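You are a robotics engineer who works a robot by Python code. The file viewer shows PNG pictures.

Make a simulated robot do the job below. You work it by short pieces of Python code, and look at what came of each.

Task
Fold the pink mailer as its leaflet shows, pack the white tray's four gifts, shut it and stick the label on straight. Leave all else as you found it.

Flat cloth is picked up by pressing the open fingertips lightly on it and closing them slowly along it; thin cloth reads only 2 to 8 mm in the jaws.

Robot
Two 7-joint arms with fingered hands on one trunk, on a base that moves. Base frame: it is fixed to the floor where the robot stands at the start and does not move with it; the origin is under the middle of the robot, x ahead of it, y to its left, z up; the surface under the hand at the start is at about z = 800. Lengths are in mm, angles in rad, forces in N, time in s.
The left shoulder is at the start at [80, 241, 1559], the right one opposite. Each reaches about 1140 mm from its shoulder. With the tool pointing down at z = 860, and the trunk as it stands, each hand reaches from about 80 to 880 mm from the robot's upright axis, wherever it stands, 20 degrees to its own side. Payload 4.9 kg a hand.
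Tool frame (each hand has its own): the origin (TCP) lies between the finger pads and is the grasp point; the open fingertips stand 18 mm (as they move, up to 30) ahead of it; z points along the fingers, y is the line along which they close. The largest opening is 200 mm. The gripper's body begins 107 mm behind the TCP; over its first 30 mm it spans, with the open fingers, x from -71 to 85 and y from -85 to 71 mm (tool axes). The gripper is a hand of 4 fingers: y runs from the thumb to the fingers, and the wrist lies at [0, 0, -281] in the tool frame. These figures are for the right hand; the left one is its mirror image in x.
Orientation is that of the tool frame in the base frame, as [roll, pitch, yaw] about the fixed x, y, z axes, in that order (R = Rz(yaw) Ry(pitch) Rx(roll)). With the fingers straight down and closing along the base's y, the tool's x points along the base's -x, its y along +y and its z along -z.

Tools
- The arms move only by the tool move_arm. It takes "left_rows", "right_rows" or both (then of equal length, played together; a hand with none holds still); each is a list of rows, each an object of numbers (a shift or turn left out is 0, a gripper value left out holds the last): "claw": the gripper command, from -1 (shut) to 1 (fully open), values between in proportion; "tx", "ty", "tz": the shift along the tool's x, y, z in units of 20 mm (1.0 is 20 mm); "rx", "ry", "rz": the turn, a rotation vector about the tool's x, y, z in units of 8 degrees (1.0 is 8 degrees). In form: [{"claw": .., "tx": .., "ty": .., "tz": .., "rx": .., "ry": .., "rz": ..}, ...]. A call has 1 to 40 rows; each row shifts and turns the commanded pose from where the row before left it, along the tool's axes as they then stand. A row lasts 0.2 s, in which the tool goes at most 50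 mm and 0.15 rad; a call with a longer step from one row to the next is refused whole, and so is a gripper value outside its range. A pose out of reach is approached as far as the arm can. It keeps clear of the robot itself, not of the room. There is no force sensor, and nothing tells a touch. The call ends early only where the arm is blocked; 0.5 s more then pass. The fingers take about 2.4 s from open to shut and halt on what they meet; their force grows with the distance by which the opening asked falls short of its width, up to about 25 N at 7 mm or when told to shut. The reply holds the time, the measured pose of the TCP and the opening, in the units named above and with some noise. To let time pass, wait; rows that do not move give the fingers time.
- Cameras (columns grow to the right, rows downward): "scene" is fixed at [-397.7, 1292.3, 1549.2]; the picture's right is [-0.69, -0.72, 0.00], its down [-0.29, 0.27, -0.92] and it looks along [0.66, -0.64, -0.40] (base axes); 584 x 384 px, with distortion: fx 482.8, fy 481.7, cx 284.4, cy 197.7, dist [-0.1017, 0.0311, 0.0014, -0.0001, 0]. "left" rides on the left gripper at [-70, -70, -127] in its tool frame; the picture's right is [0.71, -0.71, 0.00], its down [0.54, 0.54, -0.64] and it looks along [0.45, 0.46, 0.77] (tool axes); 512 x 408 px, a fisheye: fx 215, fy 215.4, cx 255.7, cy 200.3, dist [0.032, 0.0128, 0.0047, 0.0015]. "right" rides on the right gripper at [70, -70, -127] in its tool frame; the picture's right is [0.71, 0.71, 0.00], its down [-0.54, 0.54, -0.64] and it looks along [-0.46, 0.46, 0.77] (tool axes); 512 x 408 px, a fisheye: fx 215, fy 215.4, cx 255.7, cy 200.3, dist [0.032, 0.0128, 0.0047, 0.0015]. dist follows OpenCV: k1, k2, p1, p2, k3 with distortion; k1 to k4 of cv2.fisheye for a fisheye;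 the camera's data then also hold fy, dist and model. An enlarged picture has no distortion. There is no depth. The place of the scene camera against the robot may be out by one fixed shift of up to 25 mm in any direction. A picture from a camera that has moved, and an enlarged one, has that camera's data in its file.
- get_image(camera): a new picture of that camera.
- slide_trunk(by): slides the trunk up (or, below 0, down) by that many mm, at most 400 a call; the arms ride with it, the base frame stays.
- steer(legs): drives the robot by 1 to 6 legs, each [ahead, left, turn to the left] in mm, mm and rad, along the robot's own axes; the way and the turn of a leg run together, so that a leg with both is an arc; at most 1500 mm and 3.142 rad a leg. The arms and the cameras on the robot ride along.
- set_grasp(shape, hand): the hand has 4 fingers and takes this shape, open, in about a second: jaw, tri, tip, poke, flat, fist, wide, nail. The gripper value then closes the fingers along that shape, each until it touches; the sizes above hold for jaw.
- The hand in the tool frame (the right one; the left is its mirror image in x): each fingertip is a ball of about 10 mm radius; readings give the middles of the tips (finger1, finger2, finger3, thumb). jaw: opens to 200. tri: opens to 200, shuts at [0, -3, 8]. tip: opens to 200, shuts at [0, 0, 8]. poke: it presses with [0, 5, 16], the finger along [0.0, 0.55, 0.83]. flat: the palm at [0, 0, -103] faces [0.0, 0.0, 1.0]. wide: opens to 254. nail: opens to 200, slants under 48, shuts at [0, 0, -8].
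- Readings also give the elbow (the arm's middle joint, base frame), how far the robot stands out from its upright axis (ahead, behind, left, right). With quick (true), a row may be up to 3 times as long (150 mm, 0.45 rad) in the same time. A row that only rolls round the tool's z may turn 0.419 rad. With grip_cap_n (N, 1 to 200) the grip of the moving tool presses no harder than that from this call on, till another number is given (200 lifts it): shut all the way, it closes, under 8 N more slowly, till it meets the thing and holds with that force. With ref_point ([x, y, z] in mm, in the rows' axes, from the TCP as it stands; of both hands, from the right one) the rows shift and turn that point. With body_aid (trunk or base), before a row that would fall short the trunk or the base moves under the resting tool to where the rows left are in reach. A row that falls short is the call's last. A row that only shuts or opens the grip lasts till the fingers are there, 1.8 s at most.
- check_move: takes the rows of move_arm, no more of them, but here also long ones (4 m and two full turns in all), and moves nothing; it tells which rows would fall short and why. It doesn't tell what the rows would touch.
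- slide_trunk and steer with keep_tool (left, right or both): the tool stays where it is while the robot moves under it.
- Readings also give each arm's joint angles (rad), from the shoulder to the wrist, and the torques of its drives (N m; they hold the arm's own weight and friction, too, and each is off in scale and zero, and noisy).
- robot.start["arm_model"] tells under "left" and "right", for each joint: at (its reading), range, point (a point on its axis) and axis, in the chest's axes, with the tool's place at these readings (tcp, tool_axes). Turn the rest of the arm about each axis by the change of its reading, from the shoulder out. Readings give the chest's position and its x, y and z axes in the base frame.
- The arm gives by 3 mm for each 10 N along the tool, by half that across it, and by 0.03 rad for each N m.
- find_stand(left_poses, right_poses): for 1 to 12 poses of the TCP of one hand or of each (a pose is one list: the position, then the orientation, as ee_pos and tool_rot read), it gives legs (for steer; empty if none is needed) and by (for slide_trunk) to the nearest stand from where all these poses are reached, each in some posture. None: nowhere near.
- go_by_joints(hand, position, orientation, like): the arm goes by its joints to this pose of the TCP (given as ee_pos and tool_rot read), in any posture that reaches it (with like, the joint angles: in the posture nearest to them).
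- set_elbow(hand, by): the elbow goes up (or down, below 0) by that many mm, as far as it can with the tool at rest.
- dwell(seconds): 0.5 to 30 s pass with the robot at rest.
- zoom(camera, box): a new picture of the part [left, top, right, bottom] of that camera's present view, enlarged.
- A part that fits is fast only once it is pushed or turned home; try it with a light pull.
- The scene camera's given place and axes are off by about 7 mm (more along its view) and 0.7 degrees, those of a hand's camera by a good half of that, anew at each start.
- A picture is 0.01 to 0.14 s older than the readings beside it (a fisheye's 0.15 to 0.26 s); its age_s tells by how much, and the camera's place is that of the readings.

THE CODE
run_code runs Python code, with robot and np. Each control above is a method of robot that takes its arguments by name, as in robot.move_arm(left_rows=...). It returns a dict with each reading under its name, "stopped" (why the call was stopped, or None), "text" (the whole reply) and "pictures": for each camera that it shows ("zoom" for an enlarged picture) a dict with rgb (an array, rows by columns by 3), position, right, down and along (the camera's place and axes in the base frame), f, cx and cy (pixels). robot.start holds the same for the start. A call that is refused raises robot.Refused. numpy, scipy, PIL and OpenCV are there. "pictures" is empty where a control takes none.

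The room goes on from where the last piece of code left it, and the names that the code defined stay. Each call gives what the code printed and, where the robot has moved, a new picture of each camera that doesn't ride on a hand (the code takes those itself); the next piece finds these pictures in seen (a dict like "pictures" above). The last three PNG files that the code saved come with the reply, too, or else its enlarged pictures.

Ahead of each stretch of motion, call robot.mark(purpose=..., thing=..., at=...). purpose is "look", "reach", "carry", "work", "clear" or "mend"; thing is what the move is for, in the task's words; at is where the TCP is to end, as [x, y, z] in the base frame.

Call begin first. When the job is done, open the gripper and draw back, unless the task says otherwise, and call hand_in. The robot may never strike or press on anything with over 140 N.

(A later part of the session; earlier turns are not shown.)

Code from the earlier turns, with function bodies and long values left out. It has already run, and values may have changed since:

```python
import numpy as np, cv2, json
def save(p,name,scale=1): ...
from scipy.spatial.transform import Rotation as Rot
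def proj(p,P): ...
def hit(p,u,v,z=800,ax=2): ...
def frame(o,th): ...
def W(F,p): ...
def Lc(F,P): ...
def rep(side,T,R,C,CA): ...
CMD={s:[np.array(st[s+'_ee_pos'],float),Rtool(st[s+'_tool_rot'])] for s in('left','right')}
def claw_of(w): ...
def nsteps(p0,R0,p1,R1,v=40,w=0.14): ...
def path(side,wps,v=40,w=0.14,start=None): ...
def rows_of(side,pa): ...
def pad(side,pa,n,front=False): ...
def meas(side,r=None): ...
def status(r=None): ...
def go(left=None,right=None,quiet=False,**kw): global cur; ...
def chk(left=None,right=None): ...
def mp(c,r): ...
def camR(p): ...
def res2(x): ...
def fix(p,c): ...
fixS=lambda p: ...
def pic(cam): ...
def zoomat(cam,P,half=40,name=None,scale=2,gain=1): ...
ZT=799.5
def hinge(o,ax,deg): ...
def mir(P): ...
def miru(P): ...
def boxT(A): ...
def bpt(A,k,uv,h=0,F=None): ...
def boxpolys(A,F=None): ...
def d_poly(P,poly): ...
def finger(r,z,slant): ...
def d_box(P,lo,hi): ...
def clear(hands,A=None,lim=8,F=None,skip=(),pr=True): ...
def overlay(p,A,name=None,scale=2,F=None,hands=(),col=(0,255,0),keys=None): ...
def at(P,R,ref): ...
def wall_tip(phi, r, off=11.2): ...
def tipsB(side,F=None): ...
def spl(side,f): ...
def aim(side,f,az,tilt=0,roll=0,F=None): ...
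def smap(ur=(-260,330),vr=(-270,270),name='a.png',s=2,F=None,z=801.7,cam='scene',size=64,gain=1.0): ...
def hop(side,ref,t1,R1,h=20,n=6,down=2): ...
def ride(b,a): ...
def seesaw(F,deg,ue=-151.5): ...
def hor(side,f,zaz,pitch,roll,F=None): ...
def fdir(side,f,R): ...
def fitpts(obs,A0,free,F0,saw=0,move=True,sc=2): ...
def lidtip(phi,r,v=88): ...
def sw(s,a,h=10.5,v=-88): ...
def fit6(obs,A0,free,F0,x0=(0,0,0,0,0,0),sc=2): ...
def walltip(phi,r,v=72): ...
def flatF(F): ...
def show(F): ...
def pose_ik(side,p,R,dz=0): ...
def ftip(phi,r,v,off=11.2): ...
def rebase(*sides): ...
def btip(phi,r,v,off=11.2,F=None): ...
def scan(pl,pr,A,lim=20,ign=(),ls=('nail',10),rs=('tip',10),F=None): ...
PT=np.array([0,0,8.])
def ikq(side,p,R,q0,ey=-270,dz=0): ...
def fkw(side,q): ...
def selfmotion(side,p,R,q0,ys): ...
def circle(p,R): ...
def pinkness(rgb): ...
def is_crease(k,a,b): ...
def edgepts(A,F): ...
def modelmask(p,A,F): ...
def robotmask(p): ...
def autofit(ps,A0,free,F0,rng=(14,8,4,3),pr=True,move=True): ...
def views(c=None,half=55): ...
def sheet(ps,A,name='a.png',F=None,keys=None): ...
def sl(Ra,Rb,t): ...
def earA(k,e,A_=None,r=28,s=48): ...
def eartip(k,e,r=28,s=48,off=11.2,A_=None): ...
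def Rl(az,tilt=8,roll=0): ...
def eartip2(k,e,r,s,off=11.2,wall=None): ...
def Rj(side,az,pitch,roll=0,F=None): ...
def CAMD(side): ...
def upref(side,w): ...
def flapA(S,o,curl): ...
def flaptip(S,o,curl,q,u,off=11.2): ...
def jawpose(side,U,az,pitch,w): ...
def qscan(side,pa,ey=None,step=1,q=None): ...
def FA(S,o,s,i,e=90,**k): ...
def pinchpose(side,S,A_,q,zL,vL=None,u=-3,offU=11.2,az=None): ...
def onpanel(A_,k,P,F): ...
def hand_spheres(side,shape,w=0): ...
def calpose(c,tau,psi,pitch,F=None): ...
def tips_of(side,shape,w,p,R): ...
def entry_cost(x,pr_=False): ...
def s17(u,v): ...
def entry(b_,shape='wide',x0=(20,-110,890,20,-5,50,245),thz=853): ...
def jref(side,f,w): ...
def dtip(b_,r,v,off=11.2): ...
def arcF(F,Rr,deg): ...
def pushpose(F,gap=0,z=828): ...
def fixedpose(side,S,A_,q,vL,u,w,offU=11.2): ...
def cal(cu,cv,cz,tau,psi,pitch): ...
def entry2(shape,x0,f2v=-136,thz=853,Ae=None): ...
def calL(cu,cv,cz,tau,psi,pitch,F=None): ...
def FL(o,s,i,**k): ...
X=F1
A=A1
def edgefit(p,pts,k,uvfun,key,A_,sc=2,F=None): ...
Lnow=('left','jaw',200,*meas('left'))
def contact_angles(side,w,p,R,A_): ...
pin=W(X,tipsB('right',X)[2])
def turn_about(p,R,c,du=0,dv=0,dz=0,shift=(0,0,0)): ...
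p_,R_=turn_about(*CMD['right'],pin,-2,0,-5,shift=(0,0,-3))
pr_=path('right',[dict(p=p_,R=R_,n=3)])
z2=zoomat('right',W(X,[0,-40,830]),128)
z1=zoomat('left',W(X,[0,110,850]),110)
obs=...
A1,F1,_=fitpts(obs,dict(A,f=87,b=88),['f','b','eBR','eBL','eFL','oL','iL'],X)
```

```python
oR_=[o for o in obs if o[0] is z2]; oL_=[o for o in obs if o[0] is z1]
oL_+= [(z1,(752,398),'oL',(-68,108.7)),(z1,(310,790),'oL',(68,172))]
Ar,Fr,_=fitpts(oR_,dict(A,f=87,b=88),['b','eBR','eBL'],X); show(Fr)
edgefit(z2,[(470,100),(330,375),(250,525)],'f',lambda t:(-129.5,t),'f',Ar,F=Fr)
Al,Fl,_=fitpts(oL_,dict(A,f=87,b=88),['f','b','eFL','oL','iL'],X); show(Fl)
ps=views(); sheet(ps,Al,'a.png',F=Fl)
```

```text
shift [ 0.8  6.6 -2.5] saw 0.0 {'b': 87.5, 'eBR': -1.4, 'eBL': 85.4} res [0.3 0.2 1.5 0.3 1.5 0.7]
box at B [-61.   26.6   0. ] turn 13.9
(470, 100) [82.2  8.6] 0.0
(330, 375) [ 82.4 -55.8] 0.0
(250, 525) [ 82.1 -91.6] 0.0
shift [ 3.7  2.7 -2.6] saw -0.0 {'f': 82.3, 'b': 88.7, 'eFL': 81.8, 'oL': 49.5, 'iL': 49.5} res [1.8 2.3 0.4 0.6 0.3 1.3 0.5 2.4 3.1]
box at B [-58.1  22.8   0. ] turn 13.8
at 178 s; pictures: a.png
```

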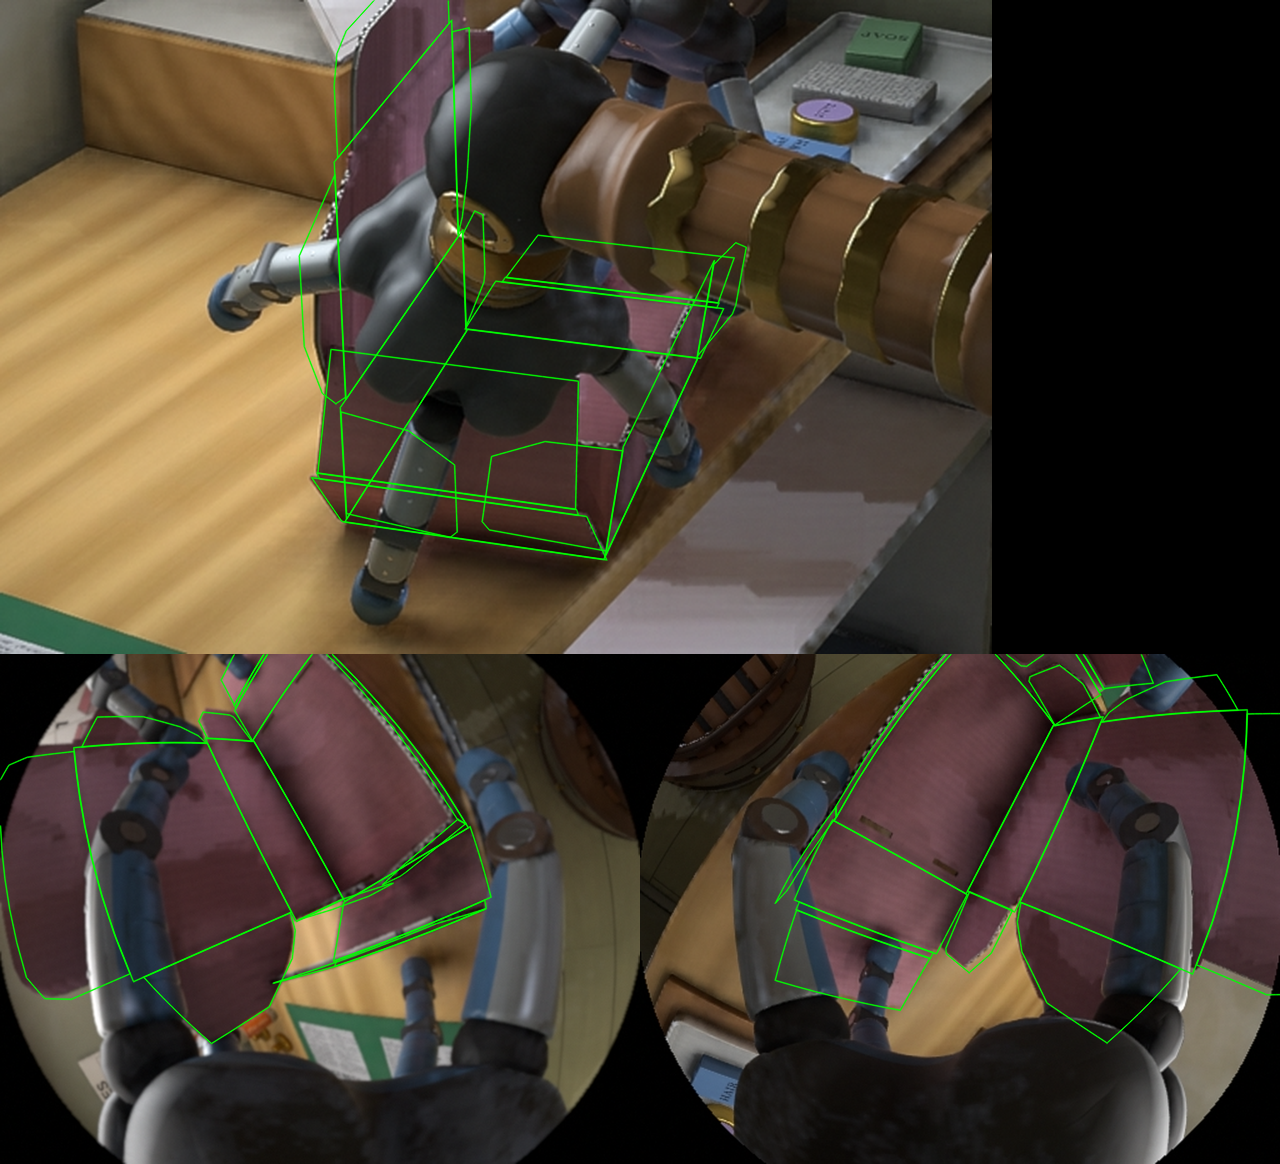

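```python
X=frame((Fr['o']+Fl['o'])/2,(Fr['th']+Fl['th'])/2); XL=Fl; XR=Fr
A=dict(Al,f=82.3,b=88,eBL=84,eBR=-2,eFR=-6,dR=-3)
Xs=X; X=XR
pm,Rm=meas('right'); pin=W(X,tipsB('right',X)[2]); print(tipsB('right',X))
print(contact_angles('right',178.5,pm,Rm,A))
for du,dv,dz in [(0,0,-3),(-1,0,-3),(-1.5,0,-3.5),(-1,-1,-3.5)]:
    p_,R_=turn_about(pm,Rm,pin,du,dv,dz); print((du,dv,dz),contact_angles('right',178.5,p_,R_,A))
    o=clear([Lnow,('right','jaw',177.5,p_,R_)],A,lim=14,pr=False); print('    ',[x for x in o if not x[1].startswith(('l:','r:th','r:f2'))])
X=Xs
```

```text
[[  22.1  -38.3  918.4]
 [ 114.9 -126.8  880.4]
 [  18.9 -182.2  814.2]
 [ -78.8  -97.   848.5]]
{'f': (90.0, 'f', 'th.tip', [-79.0, -98.0, 850.0]), 'b': (81.5, 'dR', 'f2.mid', [98.0, -160.0, 927.0])}
(0, 0, -3) {'f': (95.0, 'f', 'th.tip', [-74.0, -93.0, 850.0]), 'b': (79.5, 'dR', 'f2.mid', [101.0, -160.0, 920.0])}
     [(-3.6, 'r:f3.tip', 'iR'), (-1.3, 'r:f3.tip', 'table'), (5.0, 'r:f3.tip', 'sR'), (10.8, 'r:f3.tip', 'oR')]
(-1, 0, -3) {'f': (95.5, 'f', 'th.tip', [-74.0, -92.0, 849.0]), 'b': (80.0, 'dR', 'f2.mid', [101.0, -158.0, 920.0])}
     [(-3.5, 'r:f3.tip', 'iR'), (-1.2, 'r:f3.tip', 'table'), (5.2, 'r:f3.tip', 'sR'), (10.9, 'r:f3.tip', 'oR')]
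(-1.5, 0, -3.5) {'f': (96.5, 'f', 'th.tip', [-73.0, -91.0, 848.0]), 'b': (80.0, 'dR', 'f2.mid', [102.0, -158.0, 920.0])}
     [(-3.4, 'r:f3.tip', 'iR'), (-1.1, 'r:f3.tip', 'table'), (5.2, 'r:f3.tip', 'sR'), (11.0, 'r:f3.tip', 'oR')]
(-1, -1, -3.5) {'f': (96.0, 'f', 'th.tip', [-74.0, -91.0, 847.0]), 'b': (81.0, 'dR', 'f2.mid', [100.0, -159.0, 921.0])}
     [(-3.5, 'r:f3.tip', 'iR'), (-1.2, 'r:f3.tip', 'table'), (5.1, 'r:f3.tip', 'sR'), (10.9, 'r:f3.tip', 'oR')]
at 178 s; pictures: none, as the robot has not moved
```

```python
import cv2
def drawtips(p,side,im,sc=2):
    for T in tipsB(side,X):
        P=W(X,T); c=np.array(proj(p,P)); d=P-p['position']; e=np.cross(d,[0,0,1.]); e/=np.linalg.norm(e); f_=np.cross(d,e); f_/=np.linalg.norm(f_)
        pts=np.array([proj(p,P+10*(np.cos(a)*e+np.sin(a)*f_)) for a in np.linspace(0,6.283,40)])
        cv2.polylines(im,[((pts+.5)*sc-.5).astype(np.int32)],True,(255,255,0),1)
z3=zoomat('right',W(X,[-60,-90,840]),55,gain=1.6)
im=cv2.resize(z3['rgb'],None,fx=2,fy=2,interpolation=cv2.INTER_CUBIC); drawtips(z3,'right',im)
from PIL import Image
Image.fromarray(im).save('a.png')
z4=zoomat('left',W(X,[-60,100,840]),55,gain=1.6)
im=cv2.resize(z4['rgb'],None,fx=2,fy=2,interpolation=cv2.INTER_CUBIC); drawtips(z4,'left',im)
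Image.fromarray(im).save('b.png')
```

```text
at 178 s; pictures: a.png, b.png
```

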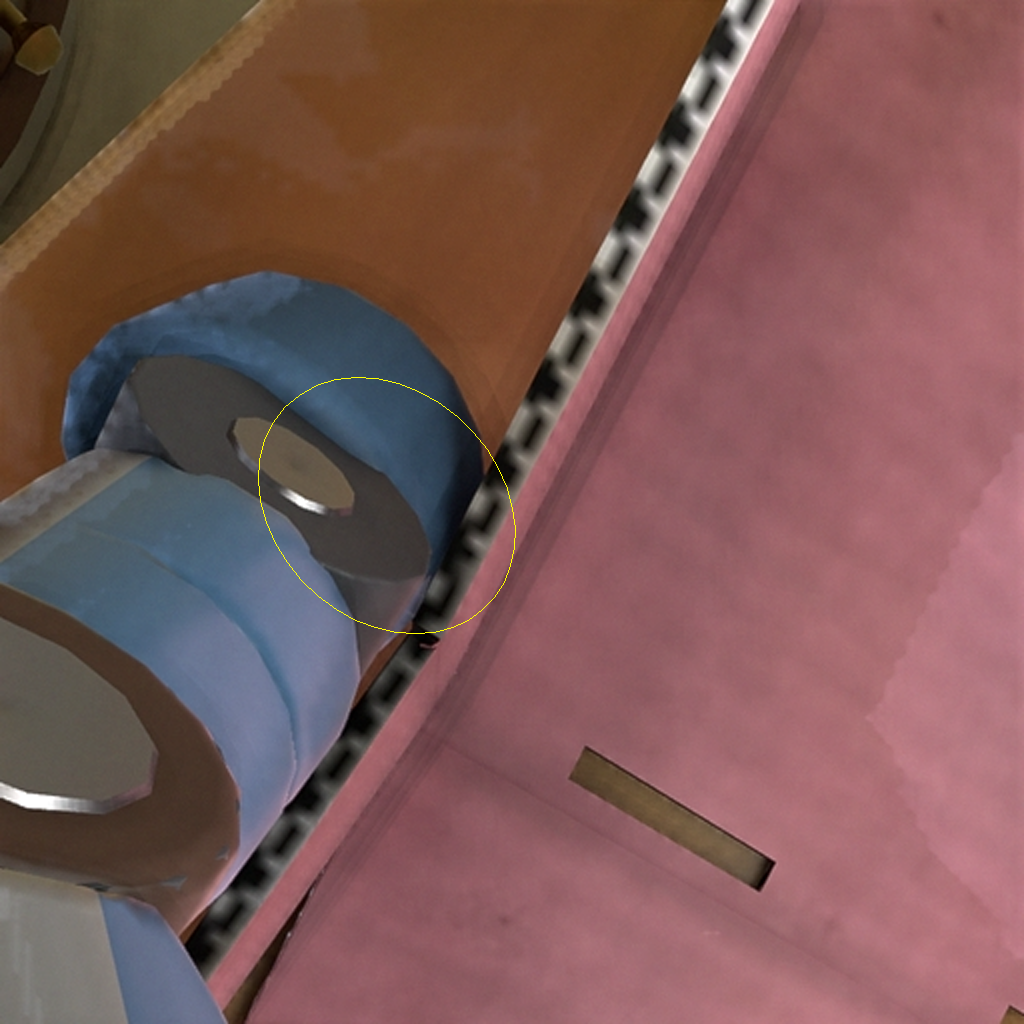

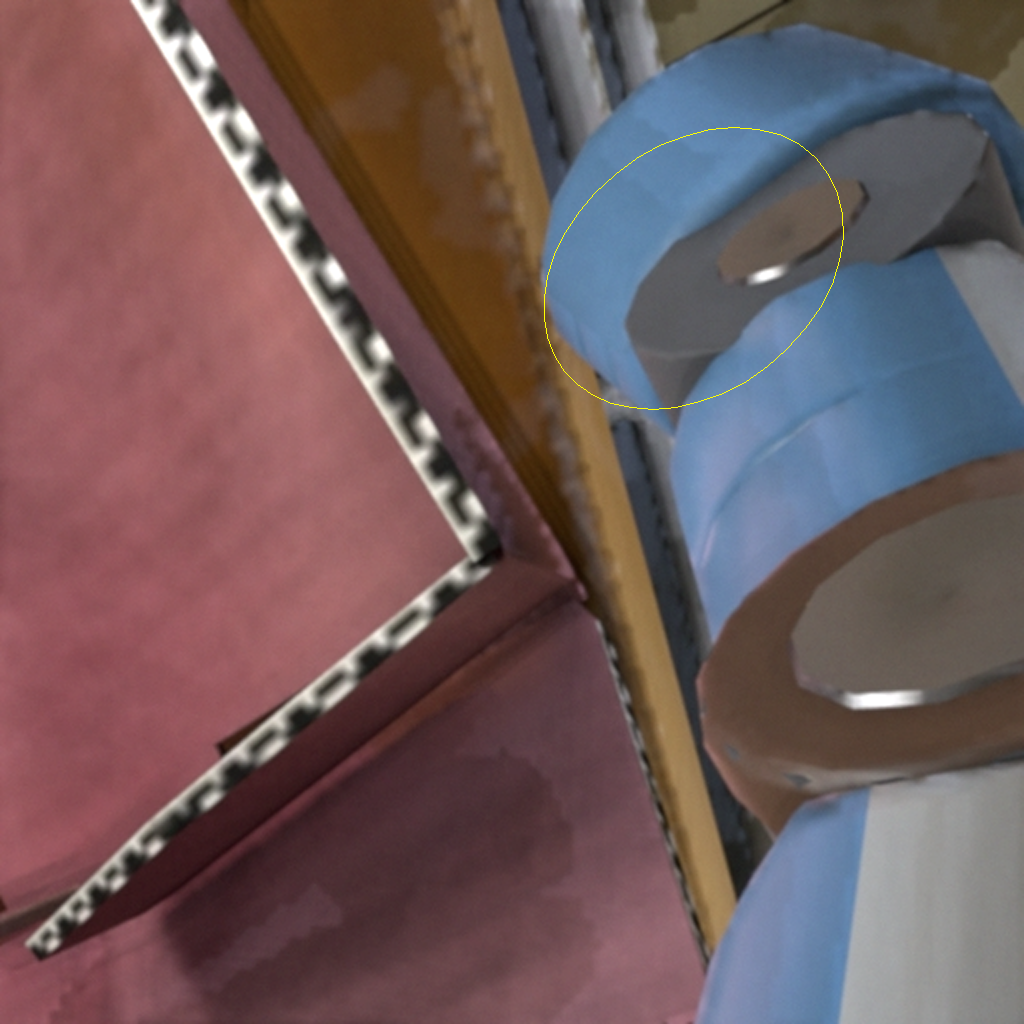

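```python
def h2(p,u,v,z,F=None): return Lc(F or X,hit(p,(u+.5)/2-.5,(v+.5)/2-.5,z)).round(1)
print('cam',Lc(X,z3['position']).round(1),Lc(X,z4['position']).round(1))
print('R crease',[h2(z3,*q,ZT+2.3) for q in [(800,22),(620,380),(440,738)]])
print('R top inner',[h2(z3,*q,ZT+63.8) for q in [(768,10),(610,320),(450,615)]])
print('R top outer',[h2(z3,*q,ZT+63.8) for q in [(722,10),(570,315)]])
print('R slot',[h2(z3,*q,ZT+2.3) for q in [(578,762),(768,875)]])
print('L foot outer',[h2(z4,*q,ZT+1) for q in [(235,15),(410,310),(575,575)]])
print('L top outer',[h2(z4,*q,ZT+63.8) for q in [(180,10),(345,285),(497,540)]])
print('L top inner',[h2(z4,*q,ZT+63.8) for q in [(138,10),(310,300),(468,555)]])
```

```text
cam [ -83.7 -122.2 1001.8] [-100.3  116.6  999.9]
R crease [array([-64.8,  -9.6, 801.8]), array([-64.4, -57.9, 801.8]), array([ -63.9, -106.3,  801.8])]
R top inner [array([-73. , -45.5, 863.3]), array([-72.9, -74.2, 863.3]), array([ -73.4, -102. ,  863.3])]
R top outer [array([-75.8, -48.4, 863.3]), array([-75.5, -76. , 863.3])]
R slot [array([ -49.3, -100.1,  801.8]), array([-21.5, -99.9, 801.8])]
L foot outer [array([-66. ,  22.4, 800.5]), array([-65.7,  65.5, 800.5]), array([-66. , 103.5, 800.5])]
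L top outer [array([-73.6,  48.1, 863.3]), array([-73.6,  76.4, 863.3]), array([-73.4, 101.7, 863.3])]
L top inner [array([-71. ,  45.1, 863.3]), array([-70.8,  75.4, 863.3]), array([-71.1, 101.5, 863.3])]
at 178 s; pictures: none, as the robot has not moved
```

```python
X=frame(XL['o']+X['R']@np.array([0,2.,0]),XL['th'])
pm,Rm=meas('right'); pin=W(X,tipsB('right',X)[2]); print(tipsB('right',X))
print(contact_angles('right',178.5,pm,Rm,A))
for du,dv,dz in [(-3,0,-3),(-5,0,-3),(-3,-2,-4),(-5,-2,-4),(-4,-4,-5),(-2,-5,-6),(-7,0,-3),(-6,-2,-4)]:
    p_,R_=turn_about(pm,Rm,pin,du,dv,dz); print((du,dv,dz),contact_angles('right',178.5,p_,R_,A))
    o=clear([Lnow,('right','jaw',177.5,p_,R_)],A,lim=20,pr=False); print('    ',[x for x in o if not x[1].startswith(('l:','r:th','r:f2','r:f3.tip'))],tips_of('right','jaw',162,p_,R_)['f1'])
```

```text
[[  20.2  -35.8  918.4]
 [ 113.2 -124.2  880.4]
 [  17.2 -179.7  814.2]
 [ -80.6  -94.7  848.5]]
{'f': (88.0, 'f', 'th.dist', [-81.0, -104.0, 862.0]), 'b': (83.0, 'dR', 'f2.mid', [97.0, -158.0, 927.0])}
(-3, 0, -3) {'f': (93.5, 'f', 'th.tip', [-76.0, -89.0, 846.0]), 'b': (86.0, 'dR', 'f2.prox', [86.0, -164.0, 939.0])}
     [(40.3, 'f1.tip', 'f1.dist')] [ 26.5 -32.4 912.8]
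(-5, 0, -3) {'f': (94.0, 'f', 'th.tip', [-76.0, -87.0, 843.0]), 'b': (91.5, 'dR', 'f2.prox', [66.0, -166.0, 951.0])}
     [(39.8, 'f1.tip', 'f1.dist')] [ 26.6 -29.  907.6]
(-3, -2, -4) {'f': (94.5, 'f', 'th.tip', [-75.0, -87.0, 842.0]), 'b': (86.5, 'dR', 'f2.prox', [82.0, -165.0, 941.0])}
     [(39.6, 'f1.tip', 'f1.dist')] [ 25.5 -32.4 913. ]
(-5, -2, -4) {'f': (95.0, 'f', 'th.tip', [-75.0, -86.0, 839.0]), 'b': (92.0, 'dR', 'f2.prox', [72.0, -163.0, 947.0])}
     [(39.2, 'f1.tip', 'f1.dist')] [ 25.7 -29.1 907.8]
(-4, -4, -5) {'f': (96.0, 'f', 'th.tip', [-75.0, -85.0, 838.0]), 'b': (89.5, 'dR', 'f2.prox', [78.0, -164.0, 943.0])}
     [(38.9, 'f1.tip', 'f1.dist')] [ 24.6 -30.8 910.6]
(-2, -5, -6) {'f': (97.5, 'f', 'th.tip', [-74.0, -84.0, 839.0]), 'b': (85.5, 'dR', 'f2.mid', [89.0, -162.0, 933.0])}
     [(39.5, 'f1.tip', 'f1.dist')] [ 24.9 -34.3 915.8]
(-7, 0, -3) {'f': (94.0, 'f', 'th.tip', [-76.0, -87.0, 840.0]), 'b': (97.0, 'dR', 'f2.prox', [57.0, -164.0, 957.0])}
     [(38.5, 'f1.tip', 'f1.mid')] [ 26.7 -25.8 902.3]
(-6, -2, -4) {'f': (95.0, 'f', 'th.tip', [-75.0, -86.0, 838.0]), 'b': (95.0, 'dR', 'f2.prox', [62.0, -164.0, 952.0])}
     [(38.8, 'f1.tip', 'f1.dist')] [ 25.8 -27.5 905.2]
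at 178 s; pictures: none, as the robot has not moved
```

```python
p_,R_=turn_about(*CMD['right'],pin,-4,0,-3)
pr_=path('right',[dict(p=p_,R=R_,n=3)])
robot.mark(purpose='work',thing='mailer front and back walls',at=p_.tolist())
go(None,pr_)
print(tipsB('right',X)); print(tipsB('left',X))
z4=zoomat('left',W(X,[-60,100,840]),55,gain=1.6); save(z4,'a.png',2)
z1=zoomat('left',W(X,[0,110,850]),110); overlay(z1,dict(A,f=87,b=88),'b.png',F=X)
```

```text
t 179.1 stopped: None
left B [-75.5 131.4 889.1] err [ 2.3  0.8 -0.3] [-0.3 -0.5  0.1] w 199.6 tips [[-109.2, 0.3, 9.1], [0.6, 109.8, 8.7], [109.5, 0.0, 8.0], [0.0, -109.6, 7.8]] 
    q [-0.754, -0.367, 0.632, 1.885, 0.764, -1.037, 0.253] tq [-2.52, 1.6, 2.97, 12.68, 1.16, 0.39, 0.32] elbow [-611.  334. 1127.]
right B [-16.6 -79.6 869.5] err [-0.2 -2.6  4.7] [-1.  -0.3  0.5] w 177.2 tips [[91.2, 0.7, 10.8], [0.2, 98.8, 11.1], [-86.5, 3.2, 10.2], [-0.5, -101.3, 8.9]] 
    q [0.337, 0.066, -0.401, 1.576, 0.6, -1.47, -0.04] tq [-1.43, 10.18, -0.4, 11.51, 0.84, -0.09, 0.51] elbow [-466. -259. 1113.]
[[  26.   -29.3  909.6]
 [ 114.1 -124.7  877.3]
 [  15.1 -179.5  815.2]
 [ -79.8  -87.6  844.6]]
[[  0.7  17.1 950.3]
 [115.7 115.1 915.1]
 [ 22.6 187.9 815.4]
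 [-92.6  90.5 850.8]]
at 179 s; pictures: scene, a.png, b.png
```

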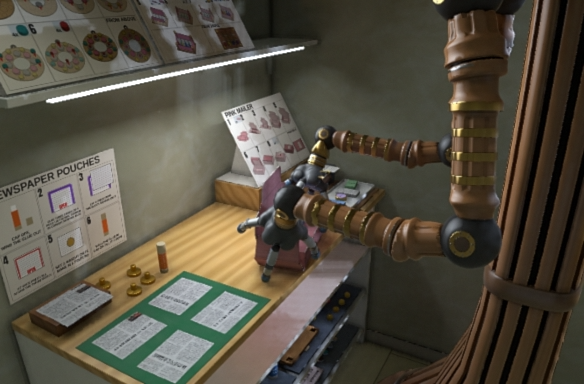

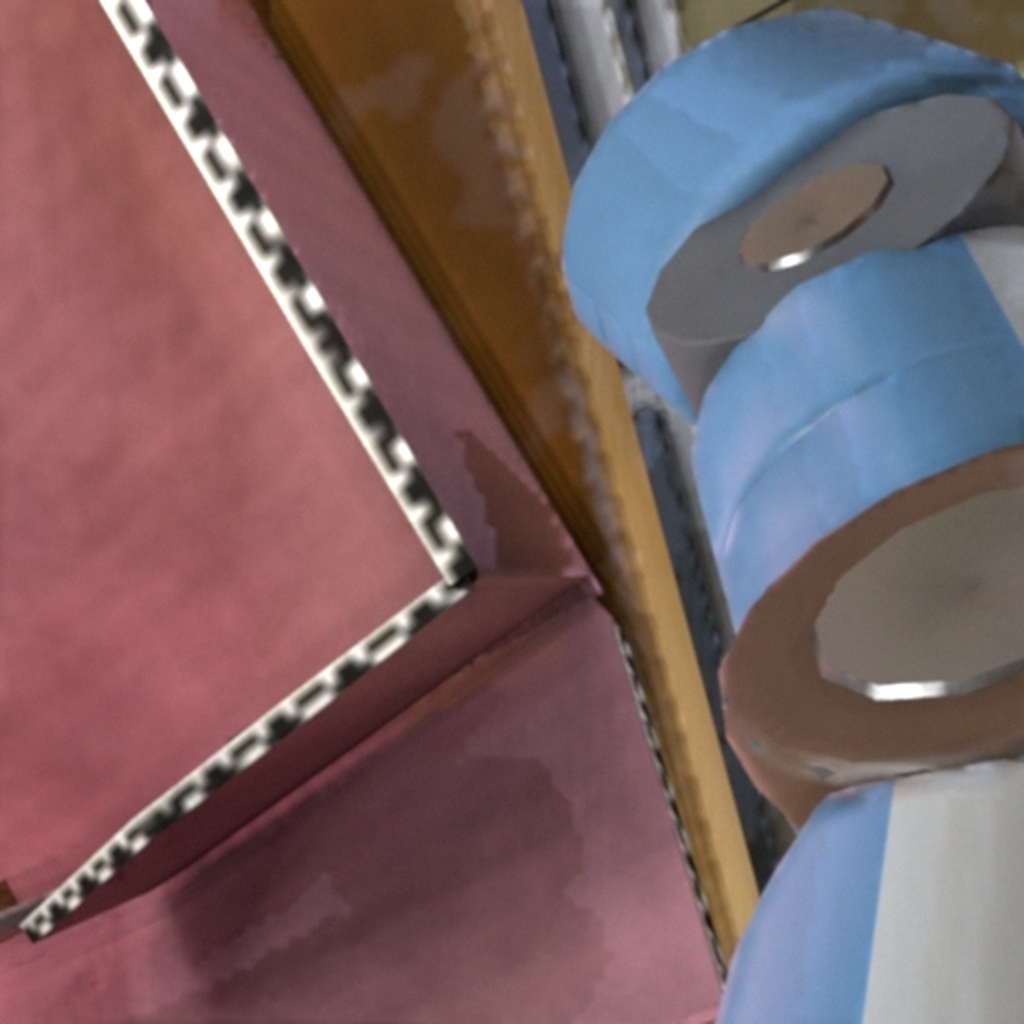

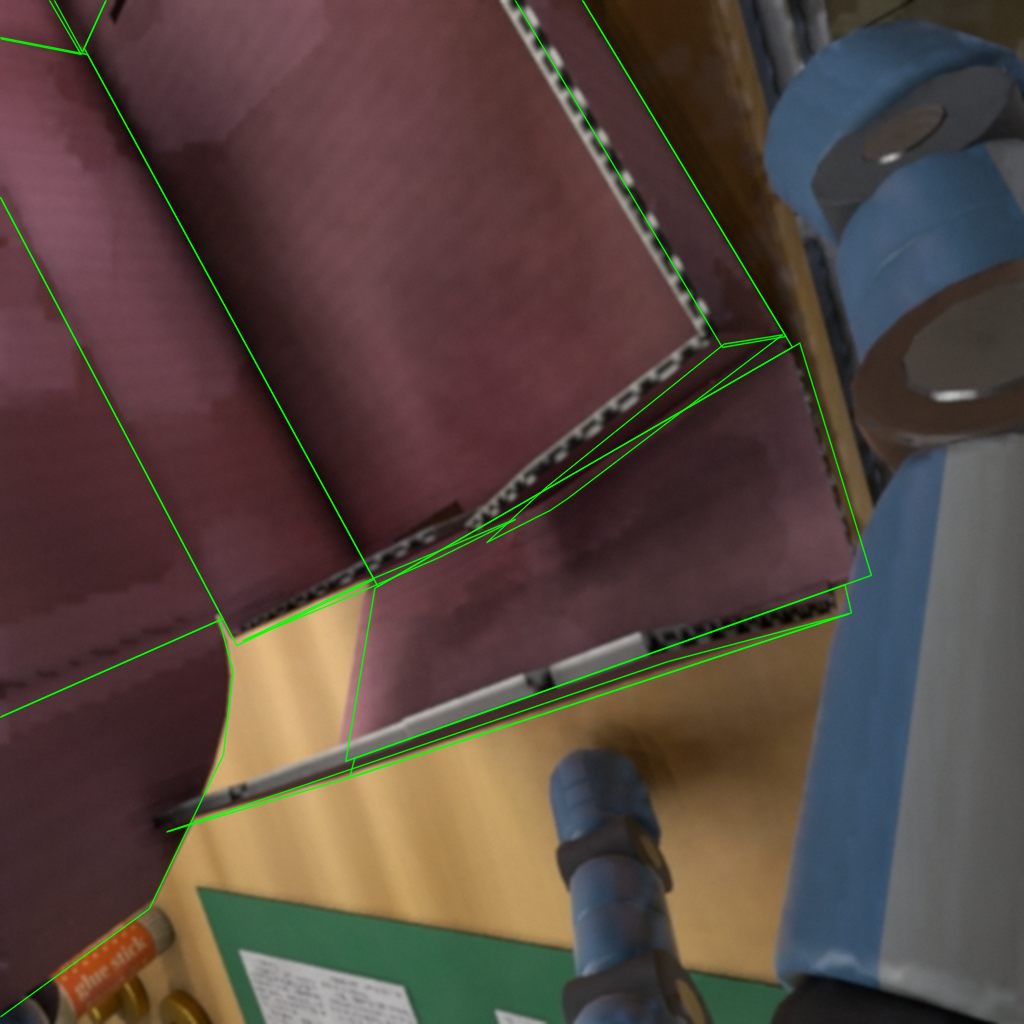

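```python
A.update(f=87,b=88,lid=3,eFL=82,eBL=84,oL=50,sL=6,iL=50)
def rollpose(side,S,A_,q,u,w,pitch,lean=0,off=11.2):
    sg=1 if S=='L' else -1
    U=bpt(A_,'i'+S,(u,sg*(178.3+q)),-off); R=Rj(side,-90*sg,pitch)
    n=bpt(A_,'i'+S,(u,sg*200),-1)-bpt(A_,'i'+S,(u,sg*200),0)
    if lean: R=Rot.from_rotvec(X['R']@np.array([0,1.,0])*np.radians(-lean)).as_matrix()@R
    return dict(p=at(U,R,upref(side,w)),R=R,ref=upref(side,w))
def scanw(side,pa,w0,As,other,lim=10,ign=()):
    w=w0
    for i,(p_,R_,g) in enumerate(pa):
        if g is not None: w=(g+1)*100
        A_=As[i] if isinstance(As,list) else As
        o=clear([(side,'jaw',w,p_,R_),other],A_,lim=lim,pr=False)
        o=[x for x in o if not x[1].startswith(other[0][0]+':') and (x[1],x[2]) not in ign]
        print(i,round(w),o[:6])
Rnow=('right','jaw',175,*meas('right'))
print(claw_of(78),claw_of(200))
S0=rollpose('left','L',A,52,-14,78,35,off=24)
print(tips_of('left','jaw',78,S0['p'],S0['R']))
wps=[dict(calL(14,135,95,14,4,50),n=2),dict(calL(12,180,104,-2,3,48),g0=200,g=170,n=2),dict(calL(2,215,104,-24,1,43),g0=170,g=122,n=3),dict(S0,ref=PT,g0=122,g=78,n=4)]
pl_=path('left',wps)
scanw('left',pl_,200,A,Rnow,lim=14)
chk(pl_)
```

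```text
-0.21999999999999997 1.0
{'f1': array([ 20.6, 161.6, 911. ]), 'f2': array([ 20.6, 201.4, 854.2]), 'f3': array([-48.6, 201.4, 854.2]), 'th': array([-48.6, 161.6, 911. ])}
0 200 [(8.0, 'l:f2.prox', 'dL'), (11.4, 'l:f3.tip', 'table'), (13.5, 'l:th.tip', 'f'), (13.6, 'l:th.tip', 'eFL')]
1 200 []
2 185 []
3 170 []
4 154 []
5 138 []
6 122 []
7 111 []
8 100 []
9 89 []
10 78 [(12.8, 'l:f1.tip', 'iL')]
every row is in reach
left fingertips at the last pose, as now bent (base frame): [[509.0, 519.0, 946.0], [466.0, 598.0, 819.0], [332.0, 520.0, 818.0], [375.0, 442.0, 946.0]]
at 179 s; pictures: scene
```

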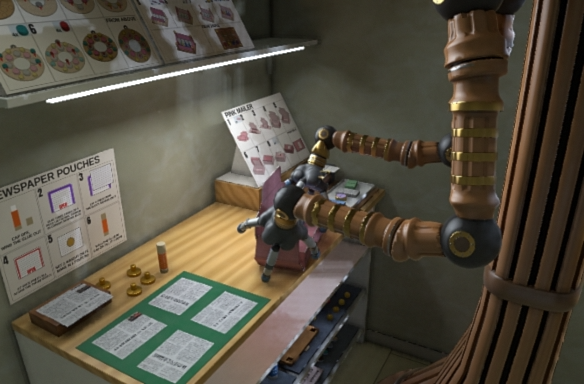

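```python
# o,s,i,q,pitch,w,lean
RL=[(50,6,50,52,35,78,0),(62,8,54,50,42,78,0),(75,12,59,48,52,78,0),(88,18,64,46,64,78,0),(91,25,70,45,74,78,0),(91,35,78,45,81,78,2),(90,46,83,46,85,72,4),(90,56,87,46,86,62,6),(90,66,89,46,86,50,7),(90,77,90,44,86,37,8),(90,88,90,42,86,24,8)]
for o,s,i,q,pt,w,ln in RL:
    A_=FA('L',o,s,i,88); d=rollpose('left','L',A_,q,-14 if ln==0 else -14+ln*0.8,w,pt,ln)
    t=tips_of('left','jaw',w,d['p'],d['R'])
    oo=clear([('left','jaw',w,d['p'],d['R']),Rnow],A_,lim=12,pr=False)
    print(o+s+i,w,'up',t['th'],t['f1'],'low',t['f3'],[x for x in oo if not x[1].startswith('r:') and not(x[2]=='iL' and 'tip' in x[1])][:6])
allp=pl_+path('left',[rollpose('left','L',FA('L',o,s,i,88),q,-14,w,pt,ln) for o,s,i,q,pt,w,ln in RL],start=pl_[-1][:2])
print(len(allp)); chk(allp)
```

```text
106 78 up [-48.6 149.3 907.4] [ 20.6 149.3 907.4] low [-48.6 189.1 850.7] []
124 78 up [-48.6 121.9 910.2] [ 20.6 121.9 910.2] low [-48.6 168.3 858.7] []
146 78 up [-48.6  91.9 904.2] [ 20.6  91.9 904.2] low [-48.6 146.5 861.5] [(10.2, 'l:f2.tip', 'sL'), (10.3, 'l:f2.tip', 'oL')]
170 78 up [-48.6  65.8 889. ] [ 20.6  65.8 889. ] low [-48.6 128.1 858.6] [(6.2, 'l:f3.tip', 'oL'), (6.8, 'l:f2.tip', 'sL'), (10.1, 'l:f2.tip', 'eBL'), (10.7, 'l:f3.tip', 'eFL')]
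186 78 up [-48.6  58.9 876. ] [ 20.6  58.9 876. ] low [-48.6 125.5 856.9] [(6.7, 'l:f3.tip', 'oL'), (7.3, 'l:f2.tip', 'eBL'), (8.0, 'l:f2.dist', 'sL'), (8.1, 'l:f3.tip', 'eFL'), (11.5, 'l:palm', 'dL')]
204 78 up [-47.   58.2 859.8] [ 22.2  58.2 862.2] low [-46.6 126.7 848.9] [(7.7, 'l:f3.tip', 'oL'), (8.4, 'l:f2.tip', 'eBL'), (9.2, 'l:f3.tip', 'eFL'), (9.3, 'l:f2.dist', 'sL'), (9.3, 'l:palm', 'dL'), (11.0, 'l:palm', 'lid')]
219 72 up [-43.2  61.4 845.8] [ 21.6  61.4 850.4] low [-42.9 126.2 840.2] [(6.3, 'l:f2.tip', 'oL'), (7.2, 'l:f2.dist', 'sL'), (7.9, 'l:f2.tip', 'eBL'), (8.6, 'l:f3.tip', 'eFL'), (10.7, 'l:palm', 'dL'), (11.3, 'l:th.mid', 'f')]
233 62 up [-38.   66.8 834.4] [ 19.6  66.8 840.5] low [-37.6 124.7 830.4] [(4.8, 'l:f3.tip', 'oL'), (5.6, 'l:th.mid', 'f'), (5.9, 'l:f2.mid', 'sL'), (6.4, 'l:f2.tip', 'eBL'), (7.0, 'l:f3.tip', 'eFL')]
245 50 up [-33.   73.4 826.5] [ 16.2  73.4 832.6] low [-32.5 122.7 823.1] [(2.1, 'l:th.prox', 'f'), (2.9, 'l:f3.tip', 'oL'), (4.3, 'l:f2.tip', 'eBL'), (4.8, 'l:f3.tip', 'eFL'), (7.0, 'l:f2.mid', 'sL')]
257 37 up [-27.6  81.8 822.2] [ 12.4  81.8 827.8] low [-27.2 122.  819.4] [(1.7, 'l:th.prox', 'f'), (2.1, 'l:f2.tip', 'oL'), (3.4, 'l:f2.tip', 'eBL'), (3.9, 'l:f3.tip', 'eFL'), (9.2, 'l:f2.mid', 'sL'), (9.9, 'l:f3.tip', 'table')]
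268 24 up [-23.   89.7 820.4] [  7.8  89.7 824.8] low [-22.7 120.8 818.3] [(-1.9, 'l:th.mid', 'iL'), (0.9, 'l:f2.tip', 'oL'), (2.1, 'l:f2.tip', 'eBL'), (2.6, 'l:f3.tip', 'eFL'), (5.2, 'l:f1.mid', 'sL'), (5.2, 'l:th.prox', 'f')]
25
every row is in reach
left fingertips at the last pose, as now bent (base frame): [[563.0, 425.0, 838.0], [487.0, 561.0, 828.0], [355.0, 484.0, 805.0], [430.0, 348.0, 815.0]]
at 179 s; pictures: scene
```

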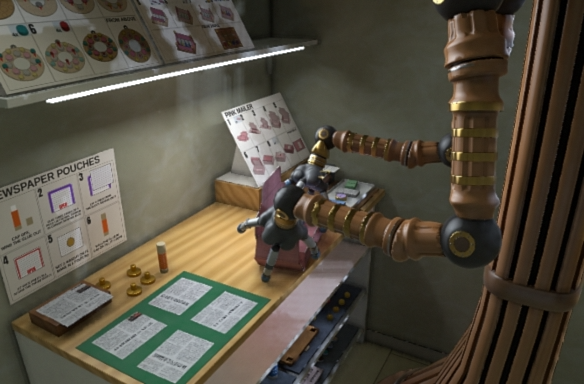

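```python
robot.mark(purpose='reach',thing='mailer left side flap',at=pl_[-1][0].tolist())
go(pl_,None,grip_cap_n=200)
print(tipsB('left',X)); print(tipsB('right',X))
z1=zoomat('left',W(X,[0,60,850]),110); overlay(z1,A,'a.png',F=X)
z2=zoomat('right',W(X,[0,20,830]),128); overlay(z2,A,'b.png',F=X)
```

```text
t 187.2 stopped: None
left B [-115.6  204.6  887.2] err [1.3 0.5 0. ] [ 0.1 -0.7 -0.1] w 80.1 tips [[-45.8, -0.2, 6.3], [0.0, 44.6, 4.7], [45.3, -0.1, 5.9], [0.5, -46.6, 7.4]] 
    q [1.491, -0.154, -0.846, 1.62, 0.796, -1.857, 0.49] tq [-1.91, 1.28, 0.06, 11.16, 1.54, -0.72, 0.39] elbow [-507.  186. 1114.]
right B [-16.4 -79.4 869.2] err [-0.  -2.3  4.4] [-0.8 -0.5  0.4] w 176.7 tips [[91.2, 0.7, 10.8], [0.2, 98.8, 11.1], [-85.7, 3.0, 9.4], [0.1, -100.1, 9.8]] 
    q [0.337, 0.065, -0.401, 1.578, 0.604, -1.464, -0.04] tq [-0.83, 10.81, 0.13, 11.29, 0.49, -0.41, 0.44] elbow [-467. -258. 1114.]
[[ 19.4 164.5 910.7]
 [ 19.3 202.5 859.1]
 [-44.3 201.8 857.2]
 [-46.2 163.6 909.3]]
[[  26.2  -29.3  909.6]
 [ 114.3 -124.7  877.4]
 [  15.1 -178.8  815.7]
 [ -78.   -86.4  843.7]]
at 187 s; pictures: scene, a.png, b.png
```

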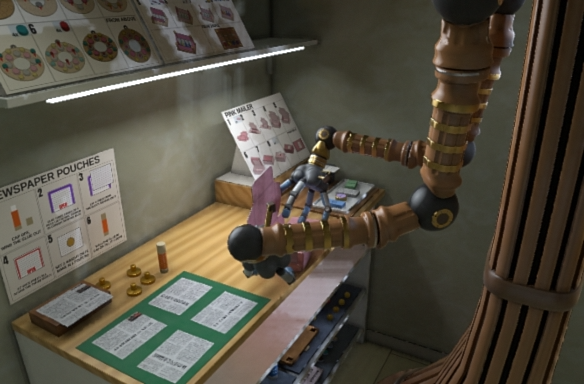

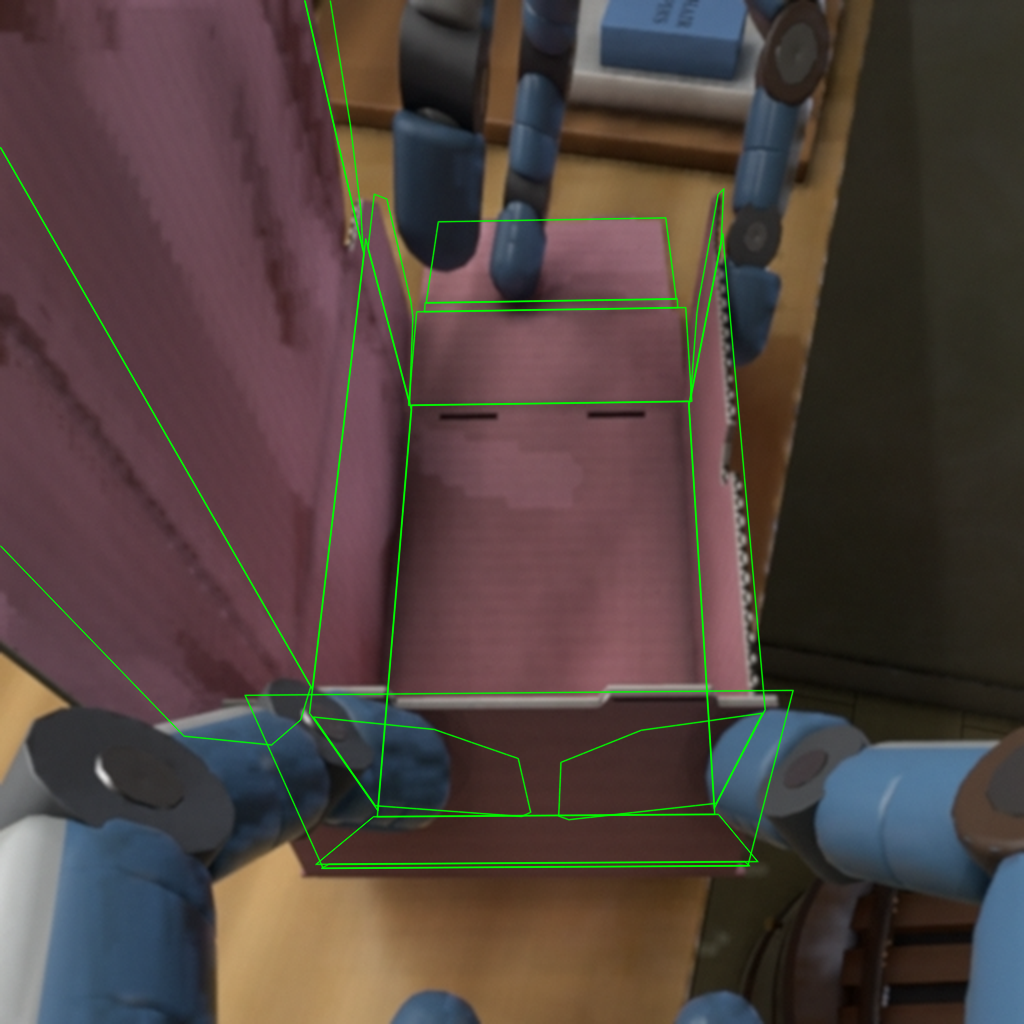

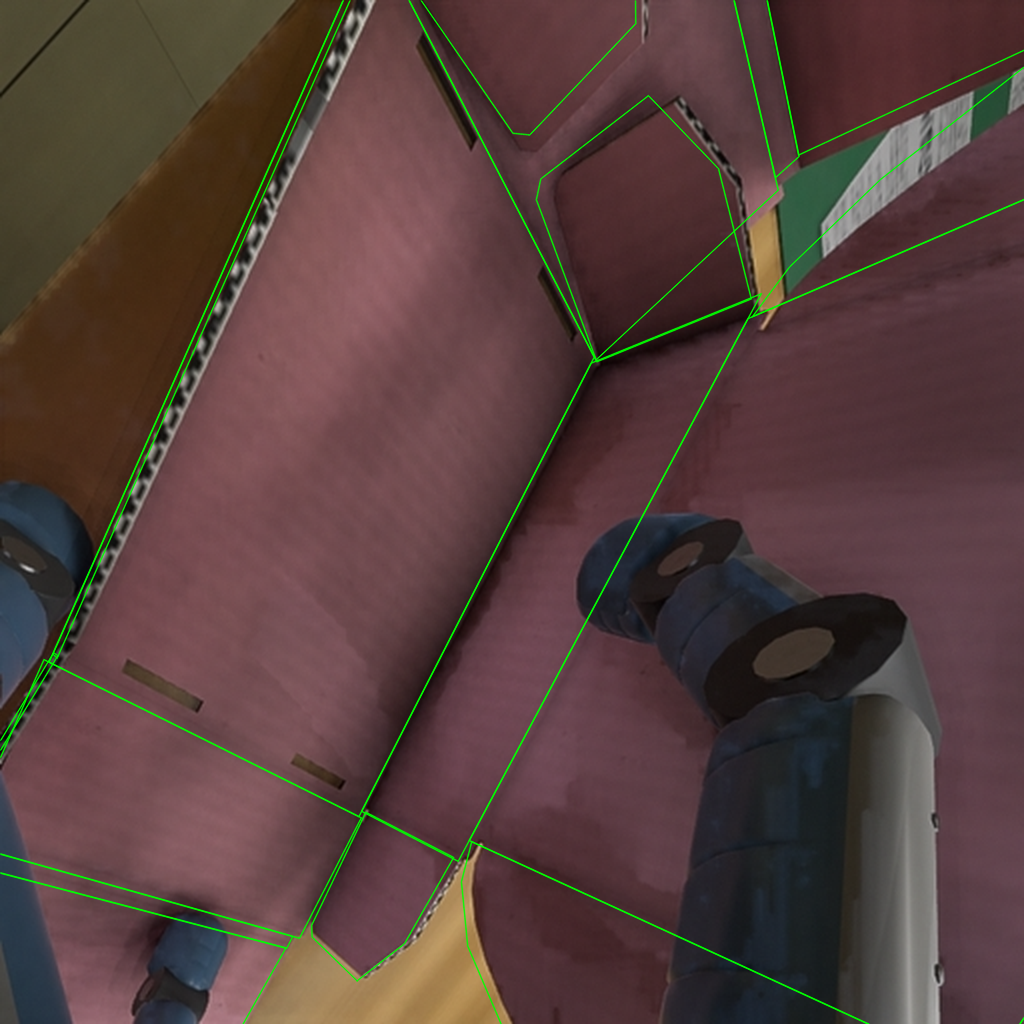

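```python
oL_=[(z1,(468,416),'base',(35,-102)),(z1,(616,414),'base',(-35,-102)),(z1,(226,703),'iL',(60.5,239.3)),(z1,(776,699),'iL',(-60.5,239.3)),(z1,(304,876),'oL',(68,172)),(z1,(748,872),'oL',(-68,172))]
oR_=[(z2,(162,686),'base',(-35,-102)),(z2,(318,772),'base',(35,-102)),(z2,(447,92),'base',(-35,102)),(z2,(558,303),'base',(35,102)),(z2,(770,316),'b',(129.7,103)),(z2,(470,857),'b',(129.7,-103)),(z2,(678,98),'eBL',(111,167.5)),(z2,(362,978),'eBR',(111,-167.5))]
Ar,Fr,_=fitpts(oR_,A,['b','eBR','eBL'],X); show(Fr)
edgefit(z2,[(350,25),(215,325),(105,565)],'f',lambda t:(-129.5,t),'f',Ar,F=Fr)
Al,Fl,_=fitpts(oL_,dict(A,b=Ar['b']),['oL','iL'],X); show(Fl)
edgefit(z1,[(748,670),(738,550),(728,380)],'f',lambda t:(-129.5,t),'f',Al,F=Fl)
```

```text
shift [ 1.6  2.8 -0.6] saw 0.0 {'b': 83.6, 'eBR': -1.7, 'eBL': 81.7} res [0.4 0.4 0.3 0.3 1.8 1.3 0.7 0.1]
box at B [-57.   27.5   0. ] turn 13.1
(350, 25) [85.3 23. ] 0.0
(215, 325) [ 85.8 -35.9] 0.0
(105, 565) [ 85.9 -87.6] 0.0
shift [ 2.6  4.1 -0. ] saw 0.0 {'oL': 49.0, 'iL': 52.7} res [0.5 0.5 1.2 0.3 0.7 0.5]
box at B [-56.   28.8   0. ] turn 13.8
(748, 670) [86.5 88.7] 0.0
(738, 550) [86.5 42.7] 0.0
(728, 380) [ 85.1 -32.6] 0.0
at 187 s; pictures: none, as the robot has not moved
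```

```python
X=Fl; A=dict(Al,f=86,b=87,eBL=82)
pin=W(X,tipsB('right',X)[2])
p_,R_=turn_about(*CMD['right'],pin,-1.3,0,0); pr_=path('right',[dict(p=p_,R=R_,n=2)])
WE=71.5
RL1=[(50,6,52,52,38,0),(62,8,55,50,45,0),(75,12,60,48,53,0),(84,16,63,47,61,0),(90,20,67,46,69,0),(91,27,72,45,76,1),(91,35,78,45,82,2)]
wps=[dict(rollpose('left','L',FA('L',o,s,i,88),q,-12+ln*0.8,WE,pt,ln),n=2) for o,s,i,q,pt,ln in RL1]
wps[0]['n']=1
pl_=path('left',wps)
for d,(o,s,i,q,pt,ln) in zip(wps,RL1):
    t=tips_of('left','jaw',WE,d['p'],d['R']); oo=clear([('left','jaw',WE,d['p'],d['R']),('right','jaw',175,p_,R_)],FA('L',o,s,i,88),lim=10,pr=False)
    print(o+s+i,t['th'],t['f1'],t['f3'],[x for x in oo if not x[1].startswith('r:') and not(x[2]=='iL' and 'tip' in x[1])][:4])
chk(pl_,pr_)
```

```text
108 [-44.4 147.5 907.3] [ 20.4 147.5 907.3] [-44.4 187.3 856.3] []
125 [-44.4 121.1 909.8] [ 20.4 121.1 909.8] [-44.4 166.8 864.1] []
147 [-44.4  91.3 903.6] [ 20.4  91.3 903.6] [-44.4 142.9 864.7] [(6.5, 'l:f2.tip', 'sL'), (6.9, 'l:f2.tip', 'oL')]
163 [-44.4  72.6 894.3] [ 20.4  72.6 894.3] [-44.4 129.1 862.9] [(2.7, 'l:f2.tip', 'oL'), (2.7, 'l:f2.tip', 'sL')]
177 [-44.4  61.2 883.5] [ 20.4  61.2 883.5] [-44.4 121.6 860.3] [(1.7, 'l:f3.tip', 'oL'), (2.3, 'l:f2.tip', 'sL'), (4.0, 'l:f3.tip', 'eFL'), (4.1, 'l:f2.tip', 'eBL')]
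190 [-43.5  58.4 872.2] [ 21.1  58.4 873.3] [-43.3 121.2 856.5] [(2.3, 'l:f3.tip', 'oL'), (3.0, 'l:f2.tip', 'eBL'), (3.5, 'l:f2.dist', 'sL'), (3.6, 'l:f3.tip', 'eFL')]
204 [-42.7  58.2 859.8] [ 21.9  58.2 862.1] [-42.4 122.3 850.8] [(3.3, 'l:f3.tip', 'oL'), (4.0, 'l:f2.tip', 'eBL'), (4.5, 'l:f2.dist', 'sL'), (4.7, 'l:f3.tip', 'eFL')]
every row is in reach
left fingertips at the last pose, as now bent (base frame): [[515.0, 436.0, 865.0], [483.0, 491.0, 856.0], [428.0, 459.0, 853.0], [458.0, 402.0, 861.0]]
right fingertips at the last pose, as now bent (base frame): [[558.0, 361.0, 903.0], [683.0, 322.0, 871.0], [624.0, 226.0, 809.0], [497.0, 259.0, 838.0]]
at 187 s; pictures: scene
```

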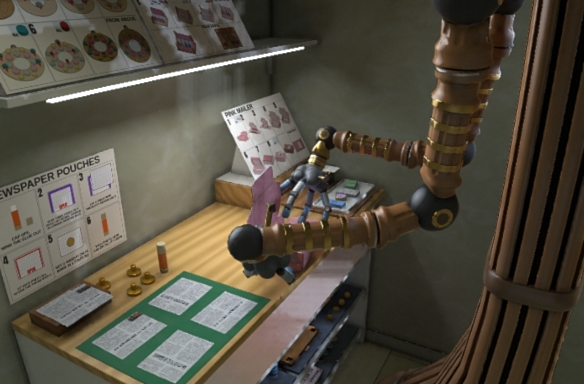

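```python
robot.mark(purpose='work',thing='mailer left side wall',at=pl_[-1][0].tolist())
go(pl_,pr_)
print(tipsB('left',X)); print(tipsB('right',X))
A=FA('L',91,35,78,88)
z1=zoomat('left',W(X,[0,60,850]),110); overlay(z1,A,'a.png',F=X)
z2=zoomat('right',W(X,[0,60,840]),70,gain=1.4); overlay(z2,A,'b.png',F=X)
z0=zoomat('scene',W(X,[0,90,850]),32,gain=1.4); overlay(z0,A,'c.png',F=X)
```

```text
t 190.8 stopped: None
left B [-86.  113.5 864.9] err [ 2.  -1.6  0.5] [-0.  -0.6 -0.2] w 76.7 tips [[-48.1, 0.1, 8.2], [-0.1, 47.8, 7.4], [49.1, 0.9, 8.5], [0.2, -47.9, 9.9]] 
    q [1.178, -0.192, -1.194, 1.805, -0.052, -1.651, 1.016] tq [-1.04, -2.84, -0.88, 11.69, 0.02, -0.04, 0.32] elbow [-523.  151. 1115.]
right B [-15.  -77.6 866.4] err [ 1.6 -1.6  3.2] [-0.7 -0.2  0.2] w 176.6 tips [[91.2, 0.7, 10.8], [0.2, 98.8, 11.1], [-85.1, 2.1, 10.0], [0.1, -100.1, 9.8]] 
    q [0.33, 0.063, -0.407, 1.581, 0.581, -1.457, -0.028] tq [-1.57, 11.02, 0.11, 11.61, 0.39, -0.35, 0.28] elbow [-469. -258. 1117.]
[[ 25.1  54.5 863.2]
 [ 25.5 121.6 854.3]
 [-42.3 123.2 849.9]
 [-42.8  54.7 858.3]]
[[  24.8  -30.5  905.2]
 [ 112.5 -126.8  874.4]
 [  12.3 -180.8  813.9]
 [ -79.8  -88.7  840.9]]
at 191 s; pictures: scene, a.png, b.png, c.png
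```

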